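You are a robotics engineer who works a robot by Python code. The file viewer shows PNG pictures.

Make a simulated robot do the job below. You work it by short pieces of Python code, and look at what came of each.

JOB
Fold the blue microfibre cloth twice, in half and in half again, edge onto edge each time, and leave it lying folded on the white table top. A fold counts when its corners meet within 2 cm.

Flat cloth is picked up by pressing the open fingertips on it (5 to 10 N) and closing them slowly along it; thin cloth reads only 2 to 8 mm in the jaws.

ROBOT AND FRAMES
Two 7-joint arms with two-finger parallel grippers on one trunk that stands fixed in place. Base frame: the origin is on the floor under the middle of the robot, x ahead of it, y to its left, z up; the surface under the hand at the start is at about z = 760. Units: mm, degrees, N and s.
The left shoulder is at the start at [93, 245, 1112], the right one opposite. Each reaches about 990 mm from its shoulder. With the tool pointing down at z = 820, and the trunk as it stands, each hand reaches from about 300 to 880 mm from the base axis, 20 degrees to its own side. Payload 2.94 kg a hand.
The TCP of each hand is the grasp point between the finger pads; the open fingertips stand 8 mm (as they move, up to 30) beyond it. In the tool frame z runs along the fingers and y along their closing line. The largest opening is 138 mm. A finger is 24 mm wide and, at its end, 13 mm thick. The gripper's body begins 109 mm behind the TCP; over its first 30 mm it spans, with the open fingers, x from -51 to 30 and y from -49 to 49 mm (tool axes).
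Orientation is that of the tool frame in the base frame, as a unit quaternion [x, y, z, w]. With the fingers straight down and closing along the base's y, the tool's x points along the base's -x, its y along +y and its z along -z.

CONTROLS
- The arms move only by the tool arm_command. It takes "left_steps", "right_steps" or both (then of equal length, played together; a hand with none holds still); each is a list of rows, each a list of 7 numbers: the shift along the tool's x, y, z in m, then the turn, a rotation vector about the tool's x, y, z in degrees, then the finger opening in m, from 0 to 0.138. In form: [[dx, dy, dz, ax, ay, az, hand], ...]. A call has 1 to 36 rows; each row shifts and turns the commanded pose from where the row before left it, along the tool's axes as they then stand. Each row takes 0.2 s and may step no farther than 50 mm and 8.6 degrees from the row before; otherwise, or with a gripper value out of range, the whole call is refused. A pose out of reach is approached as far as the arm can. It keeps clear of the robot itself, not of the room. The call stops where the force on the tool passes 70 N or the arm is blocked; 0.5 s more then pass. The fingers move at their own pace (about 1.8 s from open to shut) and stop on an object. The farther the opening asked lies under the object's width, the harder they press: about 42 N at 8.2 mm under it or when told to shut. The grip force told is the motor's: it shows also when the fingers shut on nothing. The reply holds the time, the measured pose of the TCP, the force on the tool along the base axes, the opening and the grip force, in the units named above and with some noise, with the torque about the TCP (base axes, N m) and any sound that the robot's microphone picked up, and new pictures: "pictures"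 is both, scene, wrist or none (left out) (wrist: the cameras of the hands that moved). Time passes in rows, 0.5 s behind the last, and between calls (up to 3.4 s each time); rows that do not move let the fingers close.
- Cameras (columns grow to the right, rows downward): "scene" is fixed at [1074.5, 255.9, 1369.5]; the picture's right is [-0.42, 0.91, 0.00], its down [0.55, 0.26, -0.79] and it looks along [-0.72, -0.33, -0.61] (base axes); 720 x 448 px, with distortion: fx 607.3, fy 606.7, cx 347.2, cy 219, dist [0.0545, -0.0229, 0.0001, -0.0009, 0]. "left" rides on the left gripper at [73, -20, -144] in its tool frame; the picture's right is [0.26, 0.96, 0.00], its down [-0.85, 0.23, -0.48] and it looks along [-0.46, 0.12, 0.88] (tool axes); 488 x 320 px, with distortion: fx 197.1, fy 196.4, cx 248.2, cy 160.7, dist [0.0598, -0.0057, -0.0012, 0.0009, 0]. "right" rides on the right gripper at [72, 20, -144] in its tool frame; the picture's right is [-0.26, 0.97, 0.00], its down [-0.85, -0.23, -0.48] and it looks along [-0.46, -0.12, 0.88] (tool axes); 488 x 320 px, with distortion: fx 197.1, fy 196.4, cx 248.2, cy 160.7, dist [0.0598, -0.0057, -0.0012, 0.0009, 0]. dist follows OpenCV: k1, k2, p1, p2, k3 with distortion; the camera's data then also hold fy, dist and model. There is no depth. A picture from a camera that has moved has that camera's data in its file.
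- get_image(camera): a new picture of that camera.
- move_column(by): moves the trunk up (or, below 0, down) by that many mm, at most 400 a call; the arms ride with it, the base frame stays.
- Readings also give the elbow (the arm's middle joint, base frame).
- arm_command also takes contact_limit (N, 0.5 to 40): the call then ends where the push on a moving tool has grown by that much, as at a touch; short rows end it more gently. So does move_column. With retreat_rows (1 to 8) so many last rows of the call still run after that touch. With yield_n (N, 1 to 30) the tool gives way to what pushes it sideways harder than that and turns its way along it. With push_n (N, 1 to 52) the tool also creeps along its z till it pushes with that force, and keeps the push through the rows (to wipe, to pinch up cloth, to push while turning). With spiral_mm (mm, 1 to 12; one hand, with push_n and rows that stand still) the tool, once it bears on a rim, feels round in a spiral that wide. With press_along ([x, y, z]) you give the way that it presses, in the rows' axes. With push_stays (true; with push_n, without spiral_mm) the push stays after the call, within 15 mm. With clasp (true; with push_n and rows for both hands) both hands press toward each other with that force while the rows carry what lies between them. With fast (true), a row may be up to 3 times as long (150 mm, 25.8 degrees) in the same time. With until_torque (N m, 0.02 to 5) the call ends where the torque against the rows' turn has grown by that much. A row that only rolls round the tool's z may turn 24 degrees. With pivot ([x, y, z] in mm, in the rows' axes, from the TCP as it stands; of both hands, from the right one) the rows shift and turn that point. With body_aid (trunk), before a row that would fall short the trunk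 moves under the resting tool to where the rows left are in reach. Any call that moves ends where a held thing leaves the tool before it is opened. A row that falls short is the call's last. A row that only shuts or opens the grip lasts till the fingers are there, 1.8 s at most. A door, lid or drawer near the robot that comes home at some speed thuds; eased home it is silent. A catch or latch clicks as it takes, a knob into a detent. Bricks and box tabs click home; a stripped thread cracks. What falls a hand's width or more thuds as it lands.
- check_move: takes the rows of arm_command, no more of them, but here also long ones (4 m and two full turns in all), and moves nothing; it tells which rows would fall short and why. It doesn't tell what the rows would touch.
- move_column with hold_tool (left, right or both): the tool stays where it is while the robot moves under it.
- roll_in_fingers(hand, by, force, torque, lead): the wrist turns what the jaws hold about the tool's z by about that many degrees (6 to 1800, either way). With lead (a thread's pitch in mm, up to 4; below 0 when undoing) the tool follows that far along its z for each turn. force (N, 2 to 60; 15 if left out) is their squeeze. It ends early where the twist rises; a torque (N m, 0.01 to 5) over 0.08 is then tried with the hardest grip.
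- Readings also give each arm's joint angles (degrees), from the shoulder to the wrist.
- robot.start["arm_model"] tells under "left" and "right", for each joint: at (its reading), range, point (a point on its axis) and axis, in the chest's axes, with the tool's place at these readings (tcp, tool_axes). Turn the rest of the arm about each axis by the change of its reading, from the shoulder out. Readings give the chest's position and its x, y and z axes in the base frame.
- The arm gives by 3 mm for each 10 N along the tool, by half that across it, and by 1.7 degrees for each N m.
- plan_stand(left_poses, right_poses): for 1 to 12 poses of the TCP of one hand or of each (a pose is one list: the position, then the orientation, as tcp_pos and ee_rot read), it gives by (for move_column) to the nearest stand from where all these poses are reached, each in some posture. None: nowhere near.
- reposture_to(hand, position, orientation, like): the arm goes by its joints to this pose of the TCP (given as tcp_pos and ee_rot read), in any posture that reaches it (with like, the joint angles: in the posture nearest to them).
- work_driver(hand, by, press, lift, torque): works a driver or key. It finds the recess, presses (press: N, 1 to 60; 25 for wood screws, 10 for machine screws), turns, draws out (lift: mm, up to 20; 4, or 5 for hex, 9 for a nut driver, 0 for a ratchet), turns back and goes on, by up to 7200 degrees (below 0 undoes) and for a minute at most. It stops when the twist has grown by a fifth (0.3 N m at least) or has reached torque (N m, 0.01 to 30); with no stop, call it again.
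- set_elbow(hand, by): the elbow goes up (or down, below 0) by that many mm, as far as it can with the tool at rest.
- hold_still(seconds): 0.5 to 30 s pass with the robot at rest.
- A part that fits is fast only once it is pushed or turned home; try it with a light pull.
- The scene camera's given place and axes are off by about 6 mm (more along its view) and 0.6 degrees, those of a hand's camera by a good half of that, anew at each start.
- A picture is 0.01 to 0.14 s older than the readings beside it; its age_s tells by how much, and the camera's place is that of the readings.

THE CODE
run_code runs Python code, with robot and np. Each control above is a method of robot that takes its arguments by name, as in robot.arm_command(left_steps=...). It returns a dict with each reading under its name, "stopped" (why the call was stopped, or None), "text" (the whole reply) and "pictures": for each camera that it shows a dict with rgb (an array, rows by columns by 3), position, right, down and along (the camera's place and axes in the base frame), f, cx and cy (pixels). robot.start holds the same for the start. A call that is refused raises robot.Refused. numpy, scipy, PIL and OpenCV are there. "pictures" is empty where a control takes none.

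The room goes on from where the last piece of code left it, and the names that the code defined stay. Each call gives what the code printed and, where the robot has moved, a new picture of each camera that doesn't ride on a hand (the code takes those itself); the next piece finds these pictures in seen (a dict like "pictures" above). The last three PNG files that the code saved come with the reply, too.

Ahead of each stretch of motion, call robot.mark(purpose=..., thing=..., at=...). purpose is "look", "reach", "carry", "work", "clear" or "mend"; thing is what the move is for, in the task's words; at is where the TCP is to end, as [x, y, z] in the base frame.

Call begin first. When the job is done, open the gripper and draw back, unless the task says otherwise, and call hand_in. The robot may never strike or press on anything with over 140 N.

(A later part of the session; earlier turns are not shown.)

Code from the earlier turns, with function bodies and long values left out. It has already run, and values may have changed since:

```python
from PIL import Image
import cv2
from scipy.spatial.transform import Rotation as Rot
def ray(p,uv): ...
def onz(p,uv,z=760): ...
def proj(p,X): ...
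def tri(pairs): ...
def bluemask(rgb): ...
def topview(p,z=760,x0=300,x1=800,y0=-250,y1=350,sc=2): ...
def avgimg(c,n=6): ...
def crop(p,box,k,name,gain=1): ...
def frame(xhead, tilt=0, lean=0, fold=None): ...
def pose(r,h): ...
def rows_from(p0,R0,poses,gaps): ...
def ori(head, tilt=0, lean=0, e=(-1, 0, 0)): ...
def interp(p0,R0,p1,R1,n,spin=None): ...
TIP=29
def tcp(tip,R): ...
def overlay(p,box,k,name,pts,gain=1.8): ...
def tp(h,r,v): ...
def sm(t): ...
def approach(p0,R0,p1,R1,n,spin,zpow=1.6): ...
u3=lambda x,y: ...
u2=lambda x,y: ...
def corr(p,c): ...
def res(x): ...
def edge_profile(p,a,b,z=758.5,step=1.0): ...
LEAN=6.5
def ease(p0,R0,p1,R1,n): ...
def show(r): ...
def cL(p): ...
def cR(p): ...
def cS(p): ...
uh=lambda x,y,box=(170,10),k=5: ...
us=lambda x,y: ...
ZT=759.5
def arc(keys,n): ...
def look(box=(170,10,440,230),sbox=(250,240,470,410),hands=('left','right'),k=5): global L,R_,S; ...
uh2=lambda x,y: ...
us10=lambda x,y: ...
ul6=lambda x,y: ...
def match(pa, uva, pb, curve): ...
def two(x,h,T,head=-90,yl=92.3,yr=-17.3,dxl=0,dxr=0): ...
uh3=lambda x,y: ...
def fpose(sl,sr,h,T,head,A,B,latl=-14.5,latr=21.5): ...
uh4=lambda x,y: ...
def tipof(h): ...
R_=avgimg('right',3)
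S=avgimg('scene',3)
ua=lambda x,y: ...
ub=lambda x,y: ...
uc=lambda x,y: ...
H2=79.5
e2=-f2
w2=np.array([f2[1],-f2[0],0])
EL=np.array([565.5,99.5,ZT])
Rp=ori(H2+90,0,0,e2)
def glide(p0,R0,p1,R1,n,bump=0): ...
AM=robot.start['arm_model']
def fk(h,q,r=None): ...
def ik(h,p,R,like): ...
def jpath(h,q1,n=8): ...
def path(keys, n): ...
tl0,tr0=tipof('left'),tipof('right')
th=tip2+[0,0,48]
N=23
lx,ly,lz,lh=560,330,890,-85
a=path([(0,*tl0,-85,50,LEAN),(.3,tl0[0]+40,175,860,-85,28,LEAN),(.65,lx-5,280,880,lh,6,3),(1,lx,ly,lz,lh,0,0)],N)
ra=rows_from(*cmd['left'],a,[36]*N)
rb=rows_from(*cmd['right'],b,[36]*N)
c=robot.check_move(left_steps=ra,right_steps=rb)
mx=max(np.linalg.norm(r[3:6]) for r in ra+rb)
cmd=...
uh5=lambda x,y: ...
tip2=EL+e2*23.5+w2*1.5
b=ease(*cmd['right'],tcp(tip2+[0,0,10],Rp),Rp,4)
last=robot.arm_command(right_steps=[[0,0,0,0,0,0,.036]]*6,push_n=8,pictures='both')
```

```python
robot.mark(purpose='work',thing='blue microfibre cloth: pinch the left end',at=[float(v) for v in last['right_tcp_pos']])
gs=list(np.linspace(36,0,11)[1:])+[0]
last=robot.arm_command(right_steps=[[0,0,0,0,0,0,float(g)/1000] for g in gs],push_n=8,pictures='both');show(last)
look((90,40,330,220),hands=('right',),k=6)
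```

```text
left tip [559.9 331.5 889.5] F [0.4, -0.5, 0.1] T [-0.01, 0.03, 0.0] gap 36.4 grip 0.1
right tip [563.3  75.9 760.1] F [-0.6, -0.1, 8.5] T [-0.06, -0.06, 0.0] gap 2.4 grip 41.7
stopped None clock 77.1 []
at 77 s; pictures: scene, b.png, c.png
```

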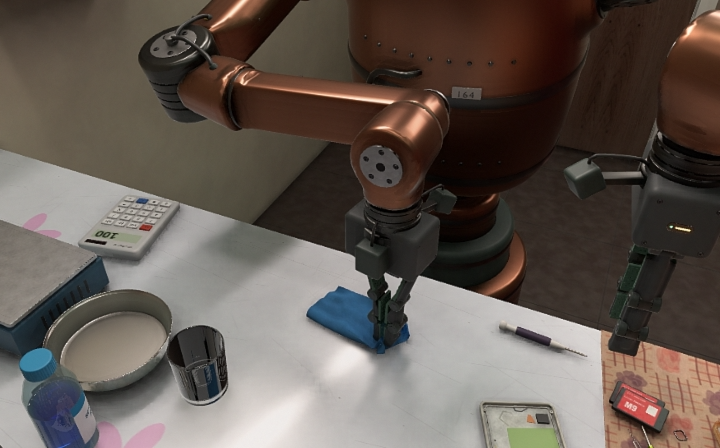

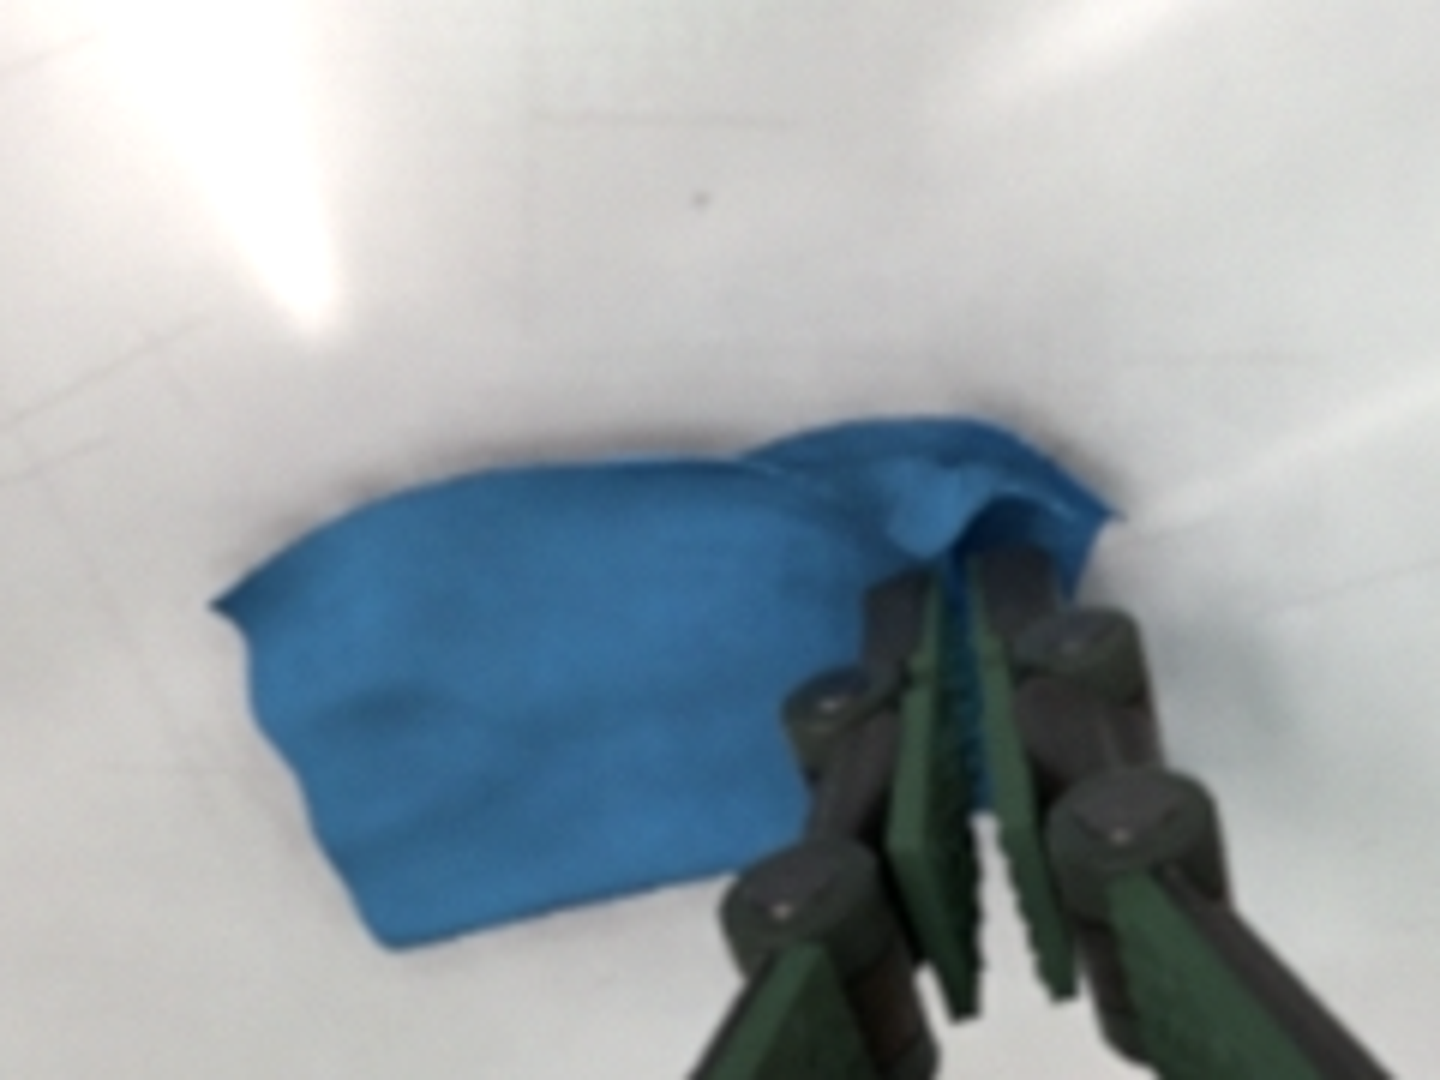

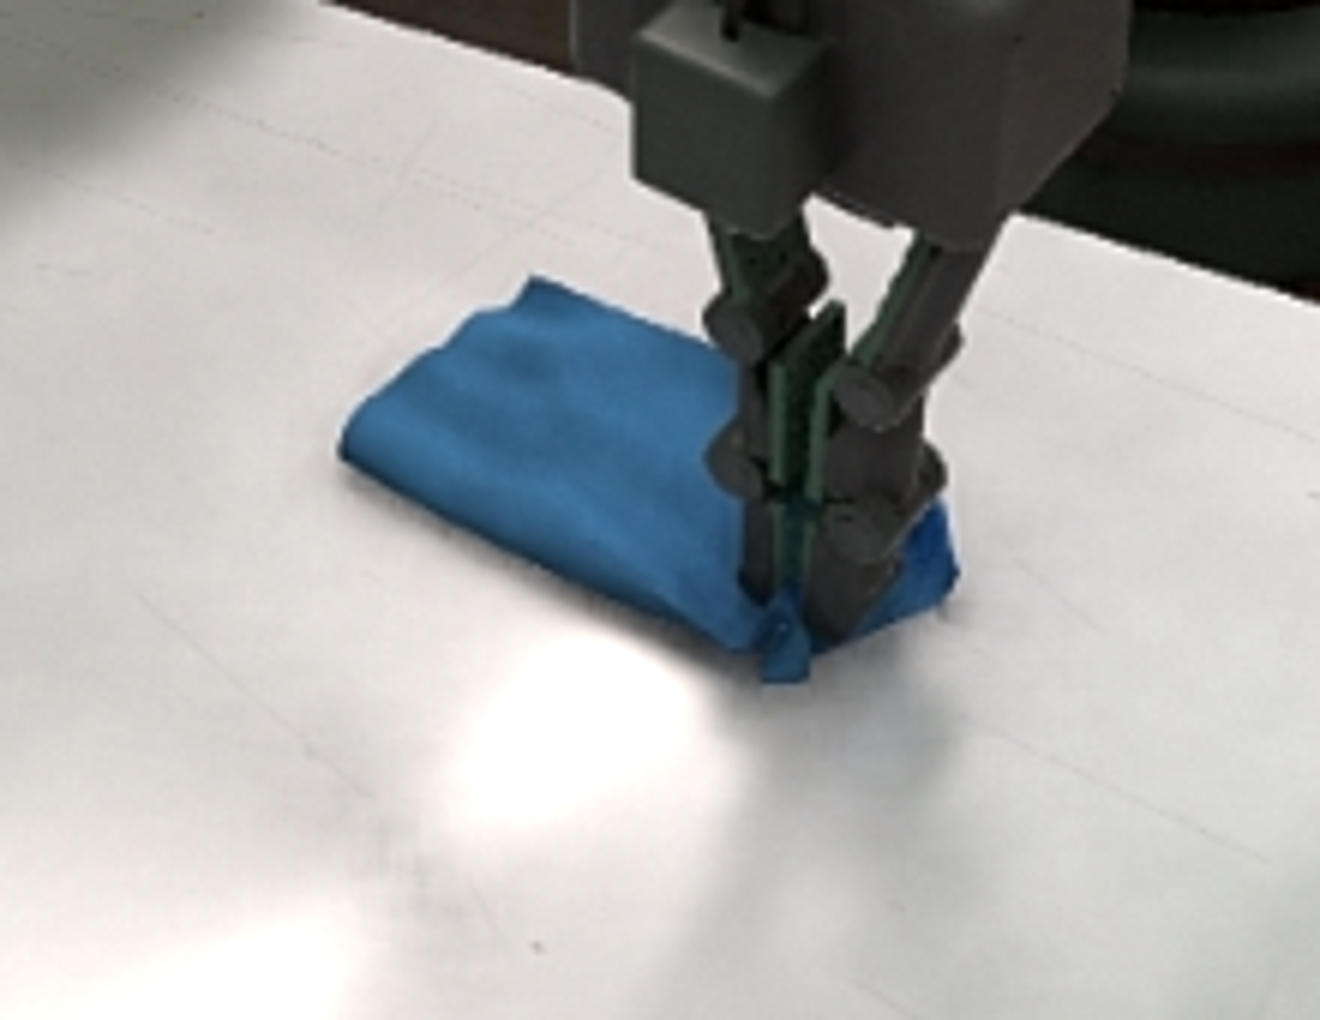

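```python
D3=tri([(cR(R_),uh5(206,606)),(cS(S),us(533,275))]);F3=tri([(cR(R_),uh5(388,948)),(cS(S),us(341,440))]);print(D3,F3)
t2=tp('right',last,(0,0,TIP));ER=(D3[0]+F3[0])/2;print('right end mid',ER,'s',(ER-t2)@e2,'lat',(ER-t2)@w2,'end heading',np.degrees(np.arctan2(*(F3[0]-D3[0])[1::-1])))
print('B',tri([(cR(R_),uh5(1130,519)),(cS(S),us(959,575))]))
def fk2(h,q):
    m=AM[h];Rm=np.eye(3);t=np.zeros(3);pts=[];axs=[]
    for i in range(7):
        ax=np.array(m['axis'][i]);ax=ax/np.linalg.norm(ax);p=np.array(m['point'][i]);pts.append(Rm@p+t);axs.append(Rm@ax)
        Ri=Rot.from_rotvec(ax*np.radians(q[i]-m['at'][i])).as_matrix();t=Rm@(p-Ri@p)+t;Rm=Rm@Ri
    Cx=np.array(last['chest axes']).T;c=np.array(last['chest position'])
    return np.array(pts)@Cx.T+c,np.array(axs)@Cx.T
def lowest(h,q):
    P_,A_=fk2(h,q);w=P_[5];fe=P_[4]+A_[4]*((w-P_[4])@A_[4])  # forearm end
    d=(fe-w)/np.linalg.norm(fe-w);cap=fe+d*50
    return w,fe,cap[2]-48*np.sqrt(max(0,1-d[2]**2)) if d[2]<0 else w[2]-50,P_[3]
q=np.array(last['right_joint angles']);print(q,lowest('right',q))
keys2=[(0,1,0),(5,21,8),(17,43,24),(35,56,43),(54,55,58),(70,46,68),(81,33,74)]
K=arc(keys2,16)
def p2(d,h,T,lat=0,head=H2):
    e=-np.array([np.cos(np.radians(head)),np.sin(np.radians(head)),0])
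    R=ori(head+90,T,0,e);tip=t2+e2*d+w2*lat;tip[2]=ZT+h;return tcp(tip,R),R
for pref in (0,0.15):
    q=np.array(last['right_joint angles']);q0=np.array(AM['right']['at'])
    for d,h,T in K:
        like=q.copy();like[:4]+=pref*(q0[:4]-q[:4])
        q,e=ik('right',*p2(d,h,T),like)
        if T>40: print(pref,round(T),q,*lowest('right',q))
```

```text
(array([508.9, -21.4, 768.6]), [array([ 0.9, -0.3]), array([-0.2, -0.4])]) (array([572. , -39.7, 766.1]), [array([ 1.5, -0.7]), array([-0.6, -0.9])])
right end mid [540.4 -30.6 767.4] s 108.86855415359571 lat -3.047844004234856 end heading -16.206368650323736
B (array([554.7, 103.1, 769. ]), [array([-0.8,  0.6]), array([0.7, 0.2])])
[ 80.5  23.3 -67.1  98.6  74.9 -95.1  99.2] (array([ 562. ,   74.5, 1046.5]), array([ 496.6,   76.3, 1046. ]), np.float64(997.6582259137276), array([ 456.8, -267.5, 1021. ]))
0 45 [ 51.5  47.2 -46.1 124.8  70.8 -61.1  85.6] [ 519.6 -159.8 1018. ] [ 456.  -144.5 1021.6] 967.9864520868358 [ 343.8 -461.9  937.4]
0 52 [ 45.2  49.2 -42.8 125.5  73.1 -53.6  79.4] [ 513.5 -192.6  990.5] [ 451.6 -173.6 1000.2] 940.4761707779021 [ 312.9 -481.8  921.3]
0 59 [ 40.   50.4 -40.2 125.2  77.1 -47.4  72.2] [ 508.7 -218.5  962.6] [ 449.3 -197.   979.8] 912.5798052231132 [ 286.4 -495.   908.8]
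0 64 [ 35.9  50.9 -37.9 124.3  82.1 -43.1  64.8] [ 505.1 -237.7  937.5] [ 449.2 -214.7  962.6] 887.5124904643326 [ 266.  -502.5  898.9]
0 67 [ 32.8  50.7 -35.9 123.   87.3 -40.6  57.7] [ 502.6 -251.6  916. ] [ 450.6 -228.4  948.3] 865.9794069366694 [ 250.3 -505.7  889.9]
0 70 [ 30.3  50.1 -34.1 121.6  92.  -39.6  51.5] [ 500.7 -261.7  897.9] [ 452.8 -238.9  936.3] 847.922904839878 [ 238.2 -506.   881.4]
0 72 [ 28.4  49.3 -32.5 120.3  95.7 -39.4  46.4] [ 499.3 -268.9  883.1] [ 455.2 -246.9  926.2] 833.1214579631735 [ 228.8 -504.7  873.7]
0 74 [ 26.9  48.5 -31.3 119.1  98.5 -39.6  42.5] [ 498.4 -274.   871.4] [ 457.4 -252.9  917.8] 821.3701231780608 [ 221.8 -502.6  867.2]
0.15 45 [ 53.2  48.8 -48.4 124.9  71.3 -58.8  86.4] [ 519.6 -159.8 1018. ] [ 455.9 -145.1 1021. ] 967.9869372636869 [ 347.4 -466.9  949.5]
0.15 52 [ 47.8  51.8 -46.5 125.7  73.8 -50.   80.6] [ 513.5 -192.6  990.5] [ 451.2 -174.4  999.1] 940.4768797938135 [ 319.  -489.8  939.9]
0.15 59 [ 43.6  54.2 -45.5 125.4  78.1 -42.2  73.6] [ 508.7 -218.5  962.6] [ 448.7 -197.7  978.4] 912.5807021815849 [ 296.1 -506.3  934.9]
0.15 64 [ 40.7  55.8 -44.9 124.5  84.  -36.2  66. ] [ 505.1 -237.7  937.5] [ 448.5 -215.2  961.5] 887.5134451909871 [ 279.9 -517.1  932.7]
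0.15 67 [ 38.5  56.7 -44.3 123.3  90.7 -32.4  58. ] [ 502.6 -251.6  916. ] [ 450.5 -228.4  948.1] 865.9802029587557 [ 268.4 -523.4  930.3]
0.15 70 [ 36.7  56.8 -43.4 121.9  97.2 -30.5  50.4] [ 500.7 -261.7  897.9] [ 453.7 -238.7  937.3] 847.9232624328533 [ 259.8 -526.3  926.1]
0.15 72 [ 35.2  56.6 -42.5 120.4 102.8 -29.8  43.8] [ 499.3 -268.9  883.1] [ 457.4 -246.7  928.2] 833.1211567703185 [ 253.3 -527.3  921.6]
0.15 74 [ 34.2  56.4 -41.9 119.1 107.4 -29.5  38.6] [ 498.4 -274.   871.4] [ 460.9 -252.7  920.6] 821.3691123813004 [ 249.  -527.5  918.1]
at 77 s; pictures: none, as the robot has not moved
```

```python
K=arc(keys2,17)
b=[p2(d,h,T,-1*d/81) for d,h,T in K]
p0,R0_=pose(last,'right');p0=p0-[0,0,4]
rb=rows_from(p0,R0_,b,[0]*len(b));mx=max(np.linalg.norm(r[3:6]) for r in rb)
c=robot.check_move(right_steps=rb);print(c['text'],mx)
if 'every row' in c['text'] and mx<8.6:
    robot.mark(purpose='work',thing='blue microfibre cloth: second fold',at=[float(v) for v in b[-1][0]])
    last=robot.arm_command(right_steps=rb,pictures='both');show(last);print(b[-1][0],last['right_tcp_pos'],lowest('right',last['right_joint angles']))
    cmd['right']=b[-1]
    look((160,70,320,210),hands=('right',),k=8);crop(S,(280,262,415,368),10,'c.png',1.5)
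```

```text
every row is in reach 7.57387318864356
left tip [560.2 331.4 889.3] F [0.5, 0.0, -0.3] T [0.02, -0.01, 0.01] gap 36.4 grip 0.0
right tip [549.8  -4.7 792. ] F [-0.5, -0.6, -0.2] T [-0.04, 0.02, -0.02] gap 2.1 grip 41.3
stopped None clock 81.2 []
[542.4 -31.  800.5] [544.9, -32.1, 800.1] (array([ 499.5, -274.6,  872.6]), array([ 458.4, -253.3,  918.9]), np.float64(822.5820674607029), array([ 226.4, -507.5,  873.9]))
at 81 s; pictures: scene, b.png, c.png
```

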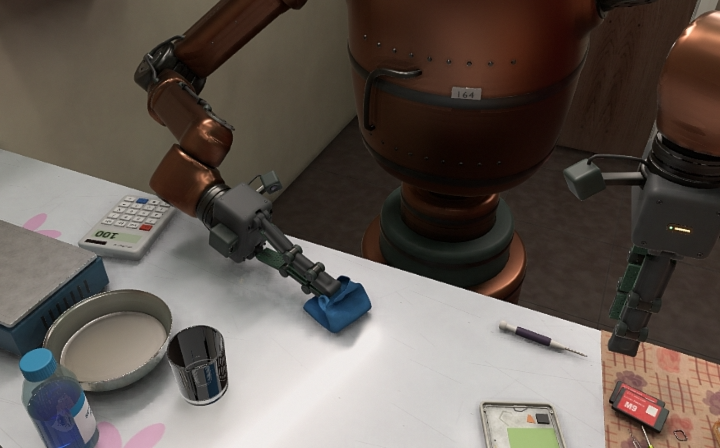

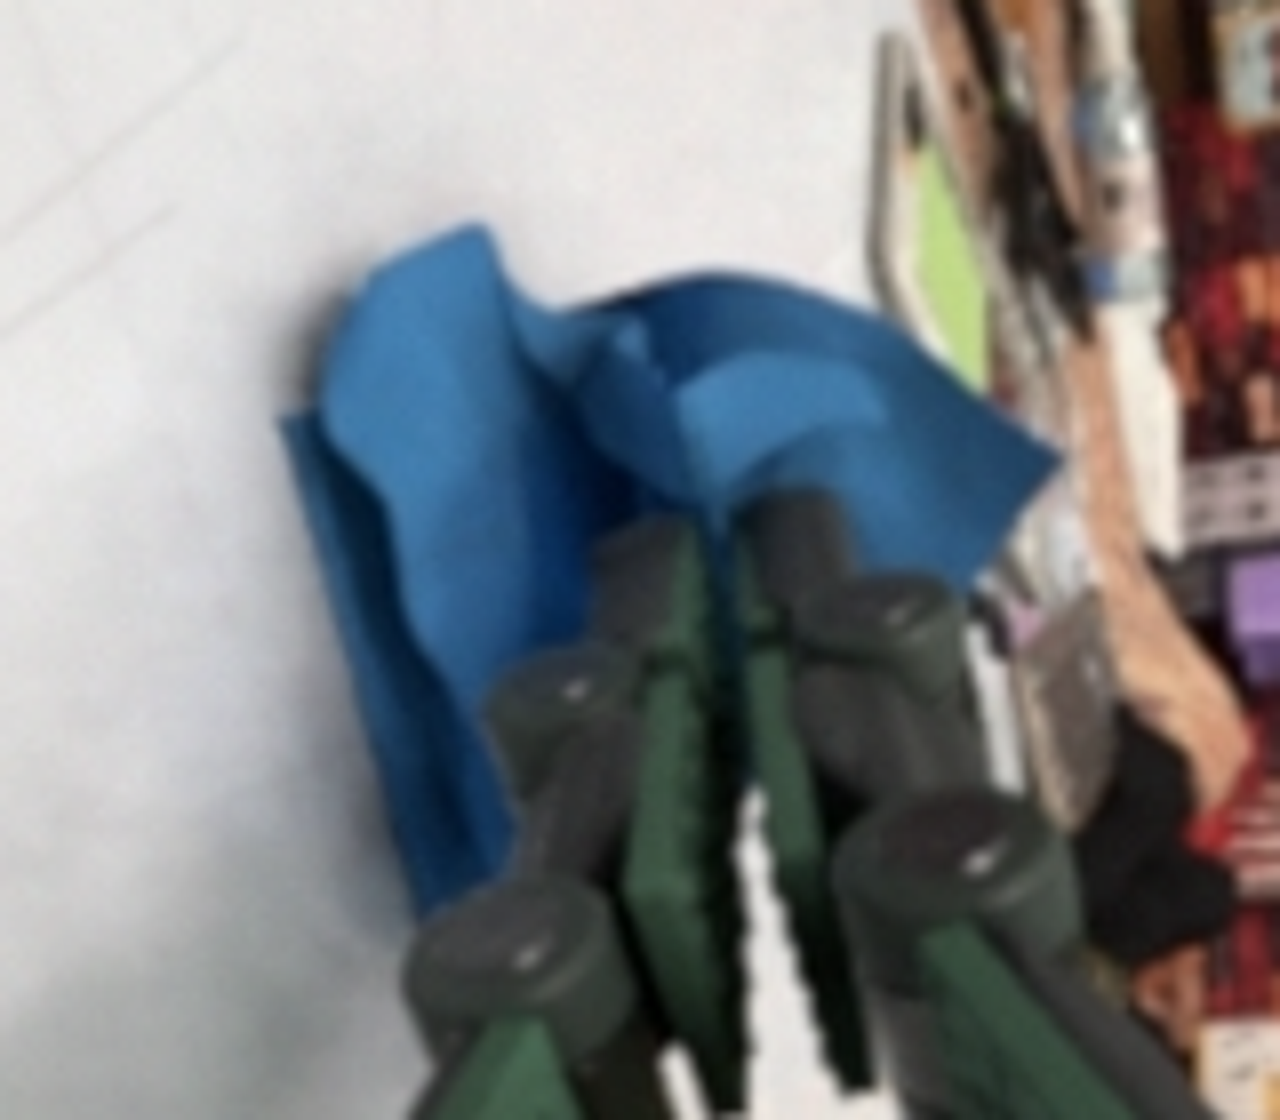

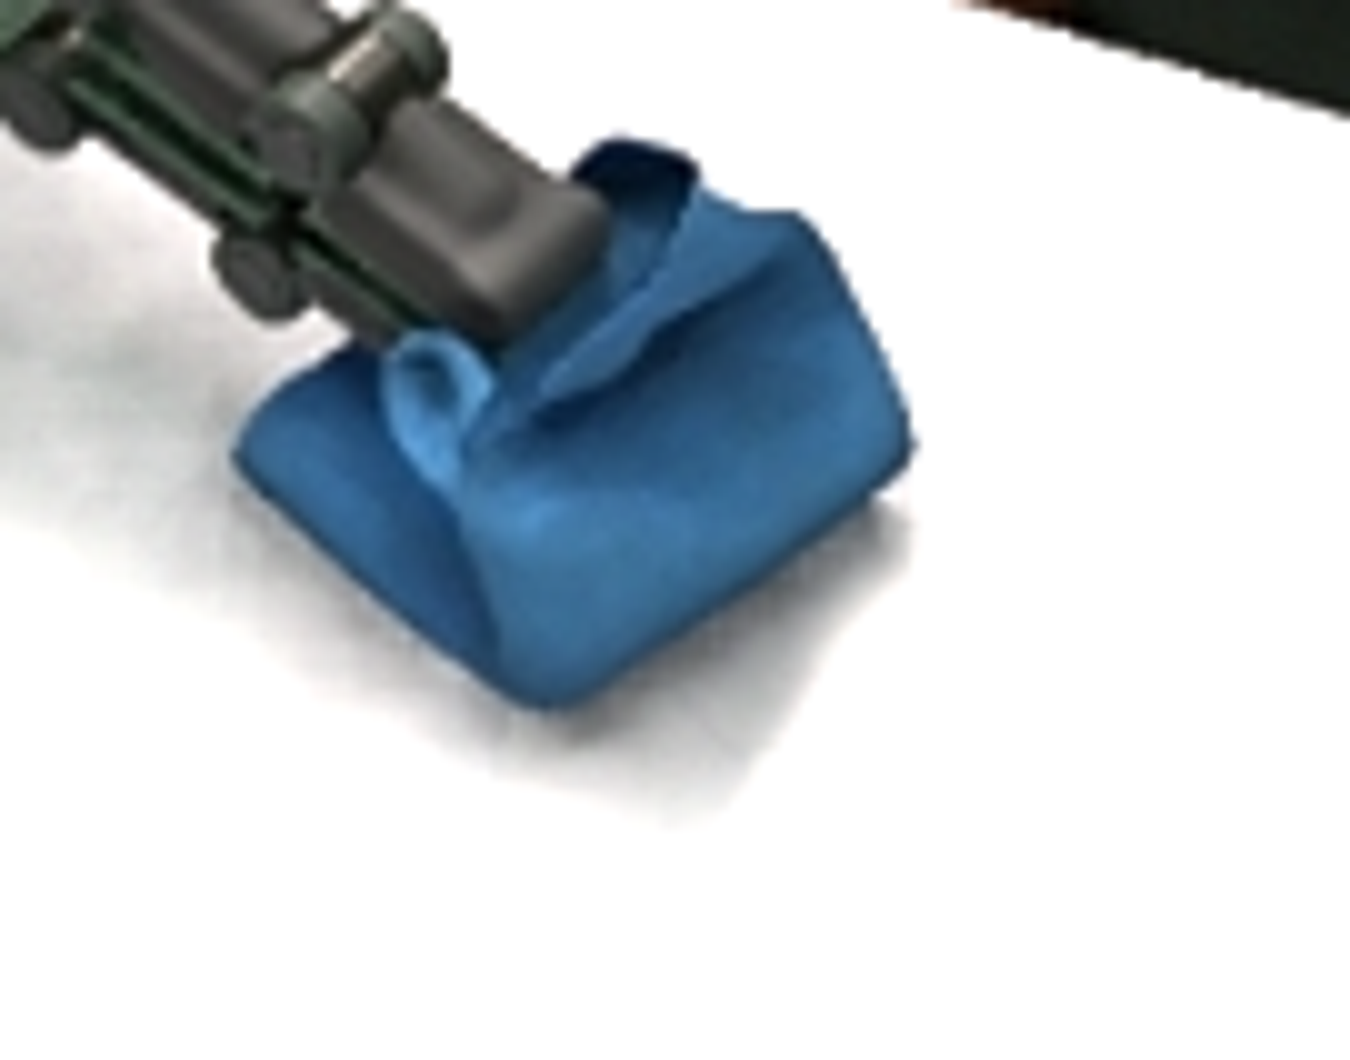

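```python
ur=lambda x,y:uh(x,y,(160,70),8);uc=lambda x,y:uh(x,y,(280,262),10)
A4=onz(cR(R_),[ur(278,418)],760)[0];print('A',A4,'end edge',onz(cR(R_),[ur(350,680),ur(420,920)],760.5))
F4=onz(cS(S),[uc(232,455)],765)[0];print('foldR',F4)
for z in (762,767,772): print(z,onz(cS(S),[uc(500,690),uc(555,712),uc(730,605),uc(900,478),uc(917,445)],z).tolist())
print('B',tri([(cR(R_),ur(1065,460)),(cS(S),uc(700,188))]))
print('C',tri([(cR(R_),ur(890,420)),(cS(S),uc(695,160))]),tri([(cR(R_),ur(890,420)),(cS(S),uc(620,135))]))
print('far bend',tri([(cR(R_),ur(485,222)),(cS(S),uc(917,445))]))
print('outer',tri([(cR(R_),ur(715,268)),(cS(S),uc(800,212))]))
g=(F4-A4);g[2]=0;g/=np.linalg.norm(g);f=np.array([-g[1],g[0],0]);print('end heading',np.degrees(np.arctan2(g[1],g[0])))
tt=tp('right',last,(0,0,TIP));print('tip s,w',(tt-A4)@f,(tt-A4)@g,'width',(F4-A4)@g)
X=onz(cS(S),[uc(555,712),uc(730,605),uc(900,478)],766);print((X-A4)@f,(X-A4)@g)
```

```text
A [506.8 -24.9 760. ] end edge [[531.9 -36.4 760.5]
 [558.2 -46.7 760.5]]
foldR [564.5 -48.3 765. ]
762 [[584.8979232284368, 2.3495729827048706, 762.0], [585.3051572430967, 10.57358656886197, 762.0], [558.6420161409741, 23.636069360172, 762.0], [527.7835092535015, 35.109833726110935, 762.0], [521.0909258199707, 34.787153058425474, 762.0]]
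767 [[588.8948192615385, 4.420572221231055, 767.0], [589.2986864116388, 12.57659261702517, 767.0], [562.8559865830669, 25.53107949250429, 767.0], [532.252606746533, 36.909982895904704, 767.0], [525.6153551889347, 36.58997003607661, 767.0]]
772 [[592.89171529464, 6.491571459757154, 772.0], [593.2922155801807, 14.579598665188314, 772.0], [567.0699570251595, 27.426089624836607, 772.0], [536.7217042395646, 38.710132065698446, 772.0], [530.1397845578987, 38.39278701372777, 772.0]]
B (array([550.5,  15.8, 828.4]), [array([-0.2,  0.4]), array([ 0.3, -0.2])])
C (array([533.6,   5.6, 813.2]), [array([ 0.6, -1.7]), array([-0.9,  0.8])]) (array([531.1,  -4.1, 814.3]), [array([-0.5,  1.4]), array([ 0.8, -0.6])])
far bend (array([514.8,  34. , 757.8]), [array([-0.6,  2. ]), array([ 1.2, -1. ])])
outer (array([517.2,  15. , 794.6]), [array([ 0. , -0.2]), array([-0. ,  0.1])])
end heading -22.025873833479892
tip s,w 34.90441921049631 32.31086090395928 width 62.29971176607681
[65.1 67.1 66.2] [61.8 32.4 -0.3]
at 81 s; pictures: none, as the robot has not moved
```

```python
t3=tipof('right')
b=[]
for u in (0.3,0.65,0.9,1.0):
    hd=H2-4*u;e=-np.array([np.cos(np.radians(hd)),np.sin(np.radians(hd)),0])
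    R=ori(hd+90,74-2*u,0,e);tip=t3-f*6*u-g*0.5*u+np.array([0,0,-9*u]);b.append((tcp(tip,R),R))
rb=rows_from(*cmd['right'],b,[0]*len(b))
c=robot.check_move(right_steps=rb);print(c['text'])
if 'every row' in c['text']:
    robot.mark(purpose='work',thing='blue microfibre cloth: second fold',at=[float(v) for v in b[-1][0]])
    last=robot.arm_command(right_steps=rb,pictures='both');show(last);print(b[-1][0],last['right_tcp_pos'],lowest('right',last['right_joint angles']))
    cmd['right']=b[-1]
    look((160,70,320,210),hands=('right',),k=8);crop(S,(280,262,415,368),10,'c.png',1.5)
```

```text
every row is in reach
left tip [560.2 331.3 889.2] F [-0.3, 0.5, -0.2] T [-0.02, -0.02, 0.03] gap 36.4 grip 0.1
right tip [545.6 -10.5 783.9] F [-0.1, 0.3, 0.0] T [-0.03, 0.0, 0.04] gap 2.1 grip 41.5
stopped None clock 82.5 []
[537.9 -35.6 792.5] [538.7, -37.1, 793.1] (array([ 478. , -272.2,  874.7]), array([ 430.9, -247.1,  912.7]), np.float64(824.718319409599), array([ 215. , -516.5,  877.3]))
at 83 s; pictures: scene, b.png, c.png
```

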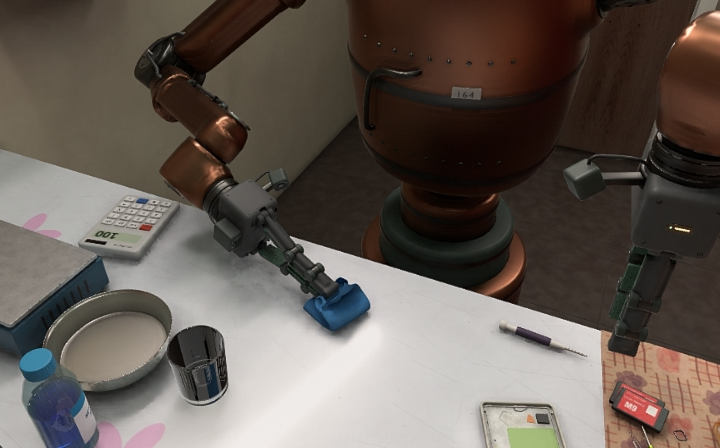

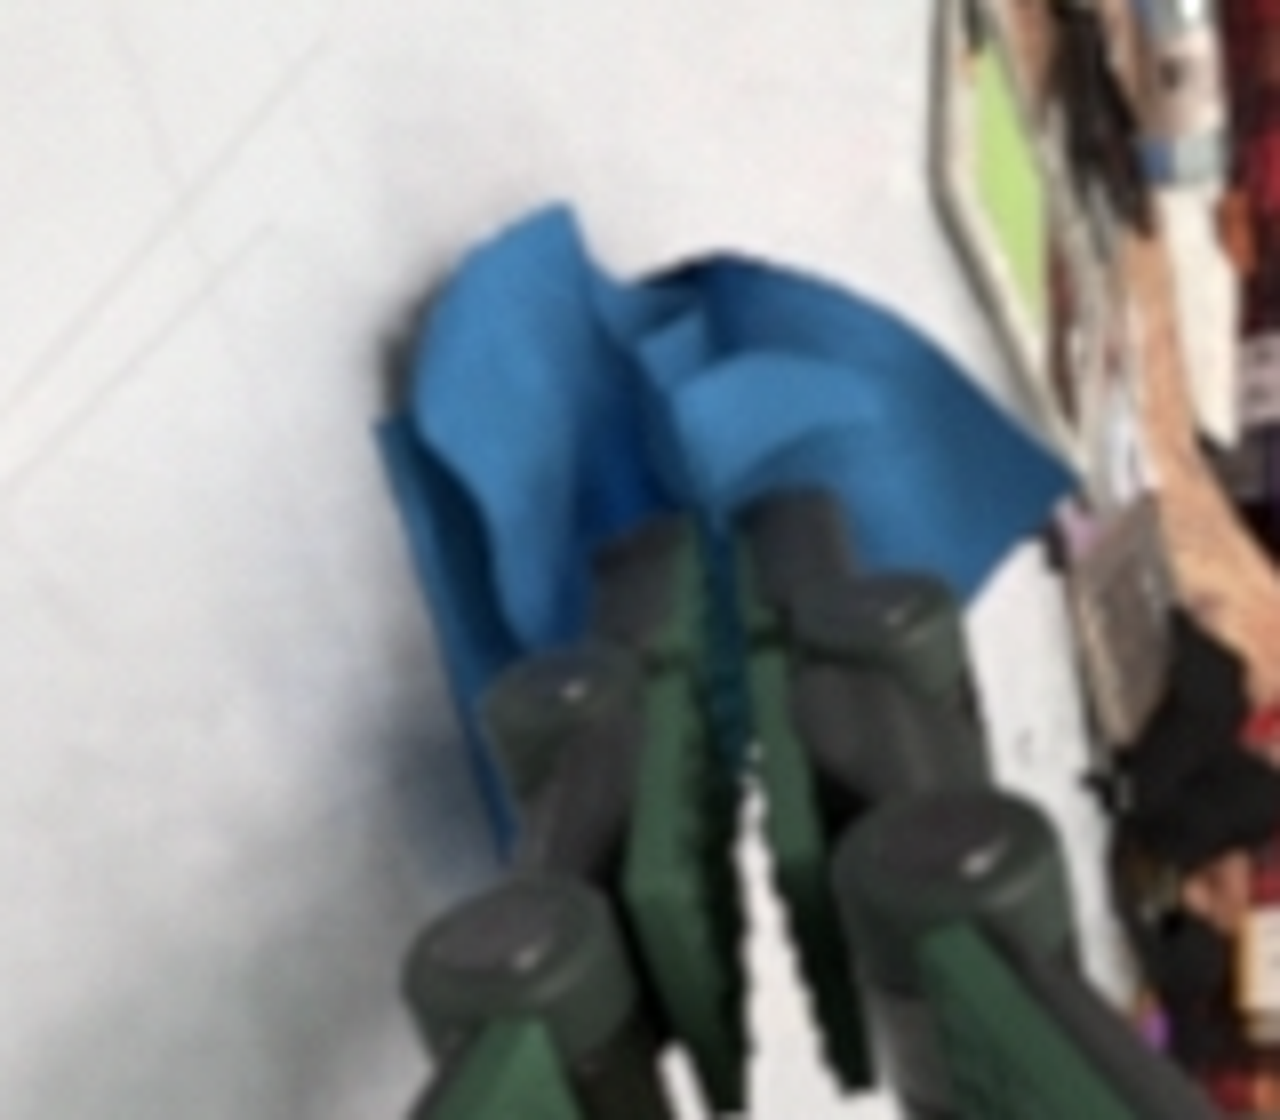

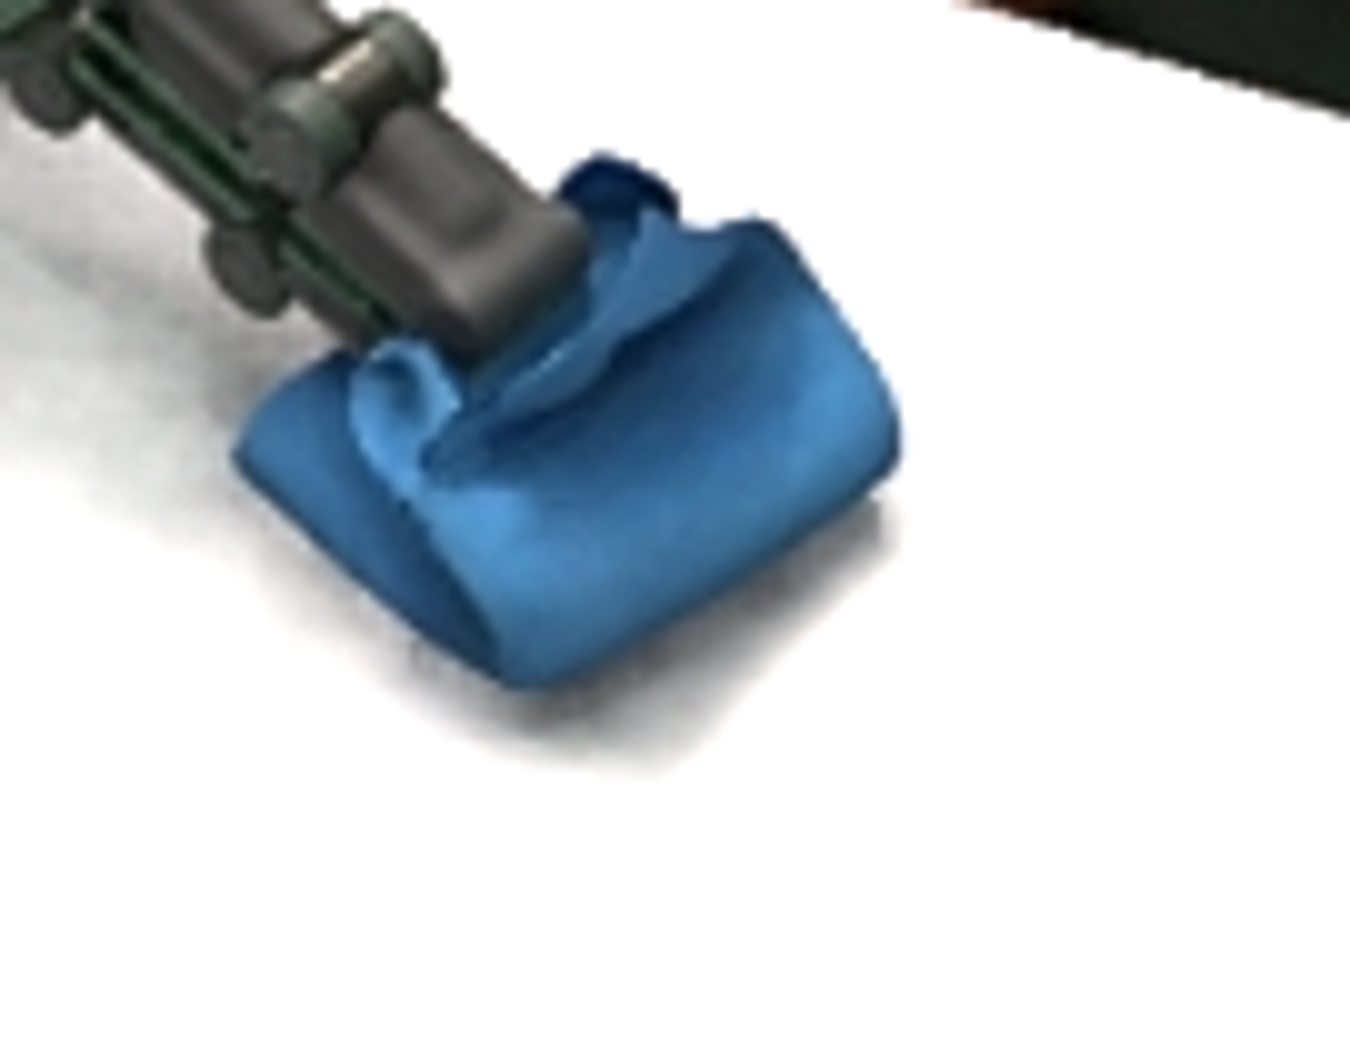

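```python
t4=tipof('right');hd=H2-4;e3=-np.array([np.cos(np.radians(hd)),np.sin(np.radians(hd)),0])
steps=[(0,2,72,9),(0,4.5,72,16),(4,7,72,20),(13,10,71,22),(25,14,69,23),(38,21,65,23),(49,33,59,23),(55,49,52,23),(57,66,45,23)]
b=[]
for d,dz,T,g_ in steps:
    R=ori(hd+90,T,0,e3);b.append((tcp(t4+e3*d+[0,0,dz],R),R))
rb=rows_from(*cmd['right'],b,[s_[3] for s_ in steps])
c=robot.check_move(right_steps=rb);print(c['text'])
if 'every row' in c['text']:
    robot.mark(purpose='clear',thing='blue microfibre cloth',at=[float(v) for v in b[-1][0]])
    last=robot.arm_command(right_steps=rb,pictures='both');show(last);print(b[-1][0],last['right_tcp_pos'],lowest('right',last['right_joint angles']))
    cmd['right']=b[-1]
    look((150,60,310,200),hands=('right',),k=8);crop(S,(280,262,415,368),10,'c.png',1.5)
```

```text
every row is in reach
left tip [560.2 329.8 889.6] F [0.6, -0.2, 0.8] T [0.02, 0.0, -0.02] gap 36.4 grip 0.1
right tip [531.2 -64.1 851.3] F [-0.2, 0.3, 0.3] T [-0.02, -0.02, -0.02] gap 22.7 grip 0.0
stopped None clock 85.0 []
[525.4 -84.  870. ] [526.2, -83.8, 872.0] (array([ 482.2, -257.9, 1054.8]), array([ 420.2, -237.6, 1059.5]), np.float64(1004.8392988482772), array([ 280.5, -547.8,  991. ]))
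at 85 s; pictures: scene, b.png, c.png
```

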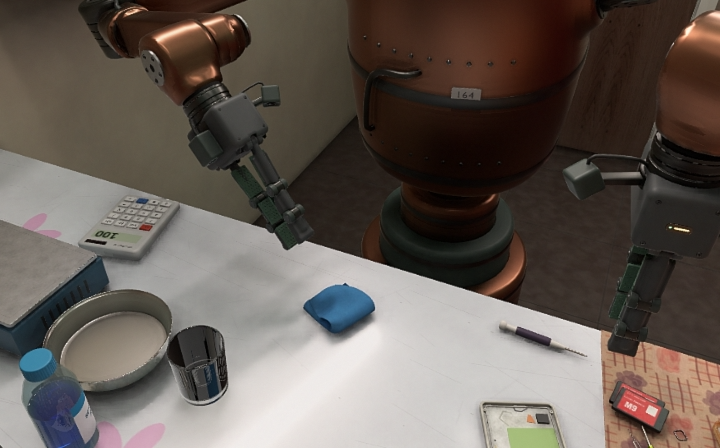

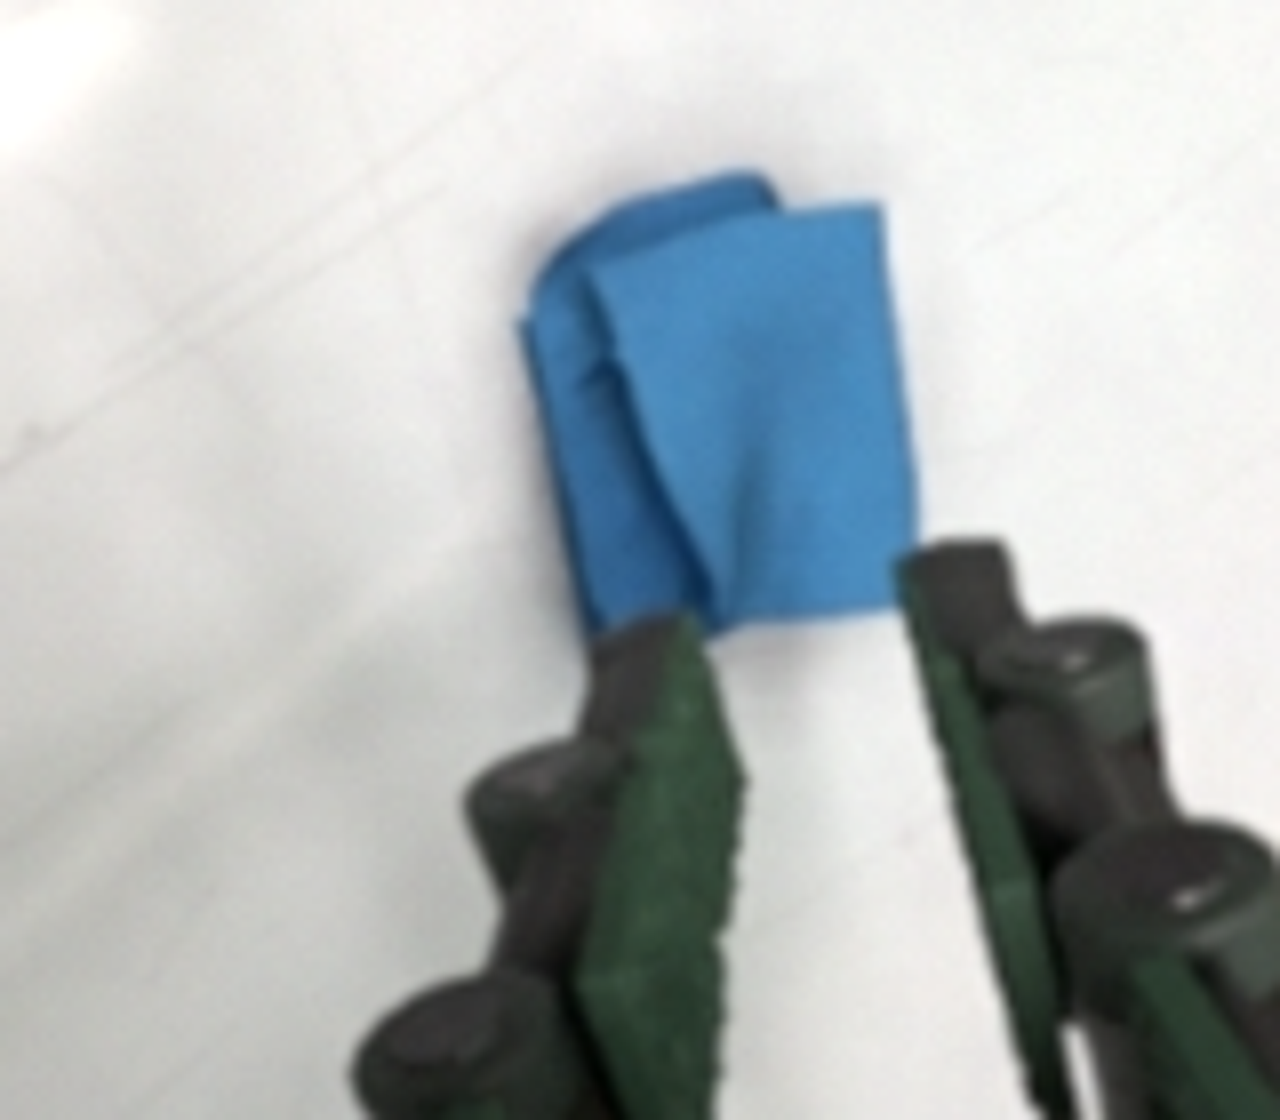

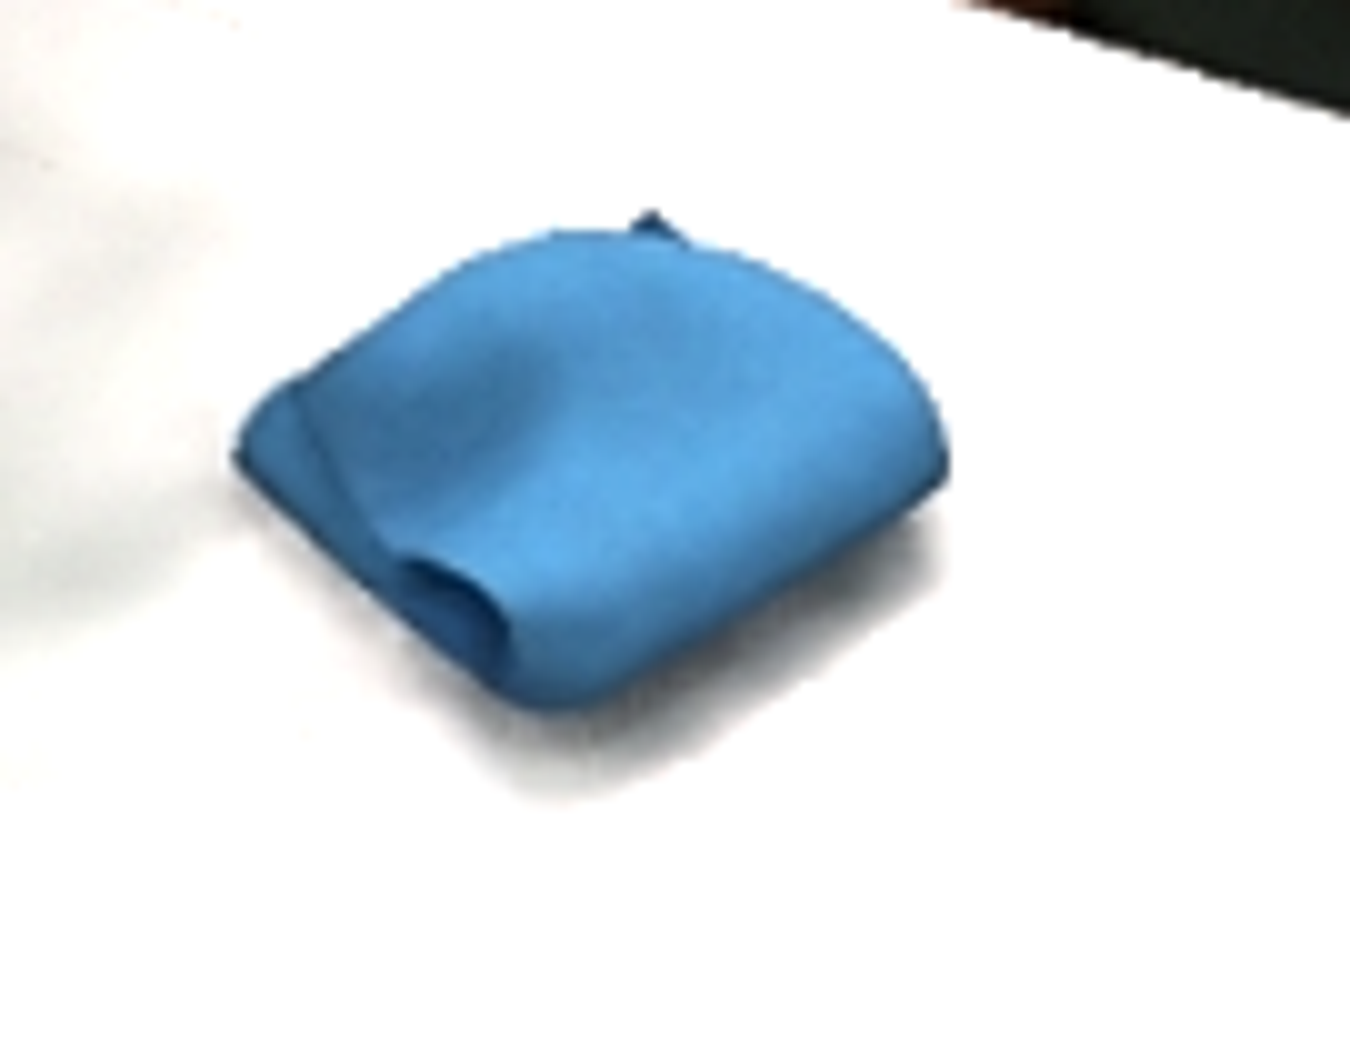

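```python
R_=avgimg('right',8);S=avgimg('scene',6)
def enh(p,box,k,name,sig=1.2,amt=1.2):
    a=p['rgb'].astype(np.float32);a=a+amt*(a-cv2.GaussianBlur(a,(0,0),sig));a=a[box[1]:box[3],box[0]:box[2]]
    a=np.clip(a*1.25,0,255).astype(np.uint8);Image.fromarray(a).resize((a.shape[1]*k,a.shape[0]*k),Image.LANCZOS).save(name)
enh(R_,(205,72,275,148),15,'b.png');enh(S,(295,275,385,342),15,'c.png',1.0,0.5)
r=robot.get_image(camera='left');print(r['text'])
ur=lambda x,y:uh(x,y,(150,60),8)
print('A',onz(cR(R_),[ur(515,318)],760))
for nm,u in (('B',(585,268)),('C',(578,388)),('D',(535,300))):
    print(nm,[onz(cR(R_),[ur(*u)],z)[0] for z in (768,776,784)],tri([(cR(R_),ur(*u)),(cS(S),uc(652,208))]))
```

```text
taken
A [[506.3 -24.1 760. ]]
B [array([504.8, -13. , 768. ]), array([502.3, -18.2, 776. ]), array([499.7, -23.3, 784. ])] (array([503.3, -14.4, 771.3]), [array([ 0.2, -0.7]), array([-0.5,  0.2])])
C [array([518.6, -25.3, 768. ]), array([515.5, -29.9, 776. ]), array([512.4, -34.6, 784. ])] (array([511.8, -19.6, 772.9]), [array([ 2.5, -7.3]), array([-6.4,  2.1])])
D [array([503.6, -23.9, 768. ]), array([501.1, -28.7, 776. ]), array([498.5, -33.4, 784. ])] (array([501.7, -19. , 766.4]), [array([ 1.1, -3.5]), array([-2.9,  1.1])])
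at 85 s; pictures: b.png, c.png
```

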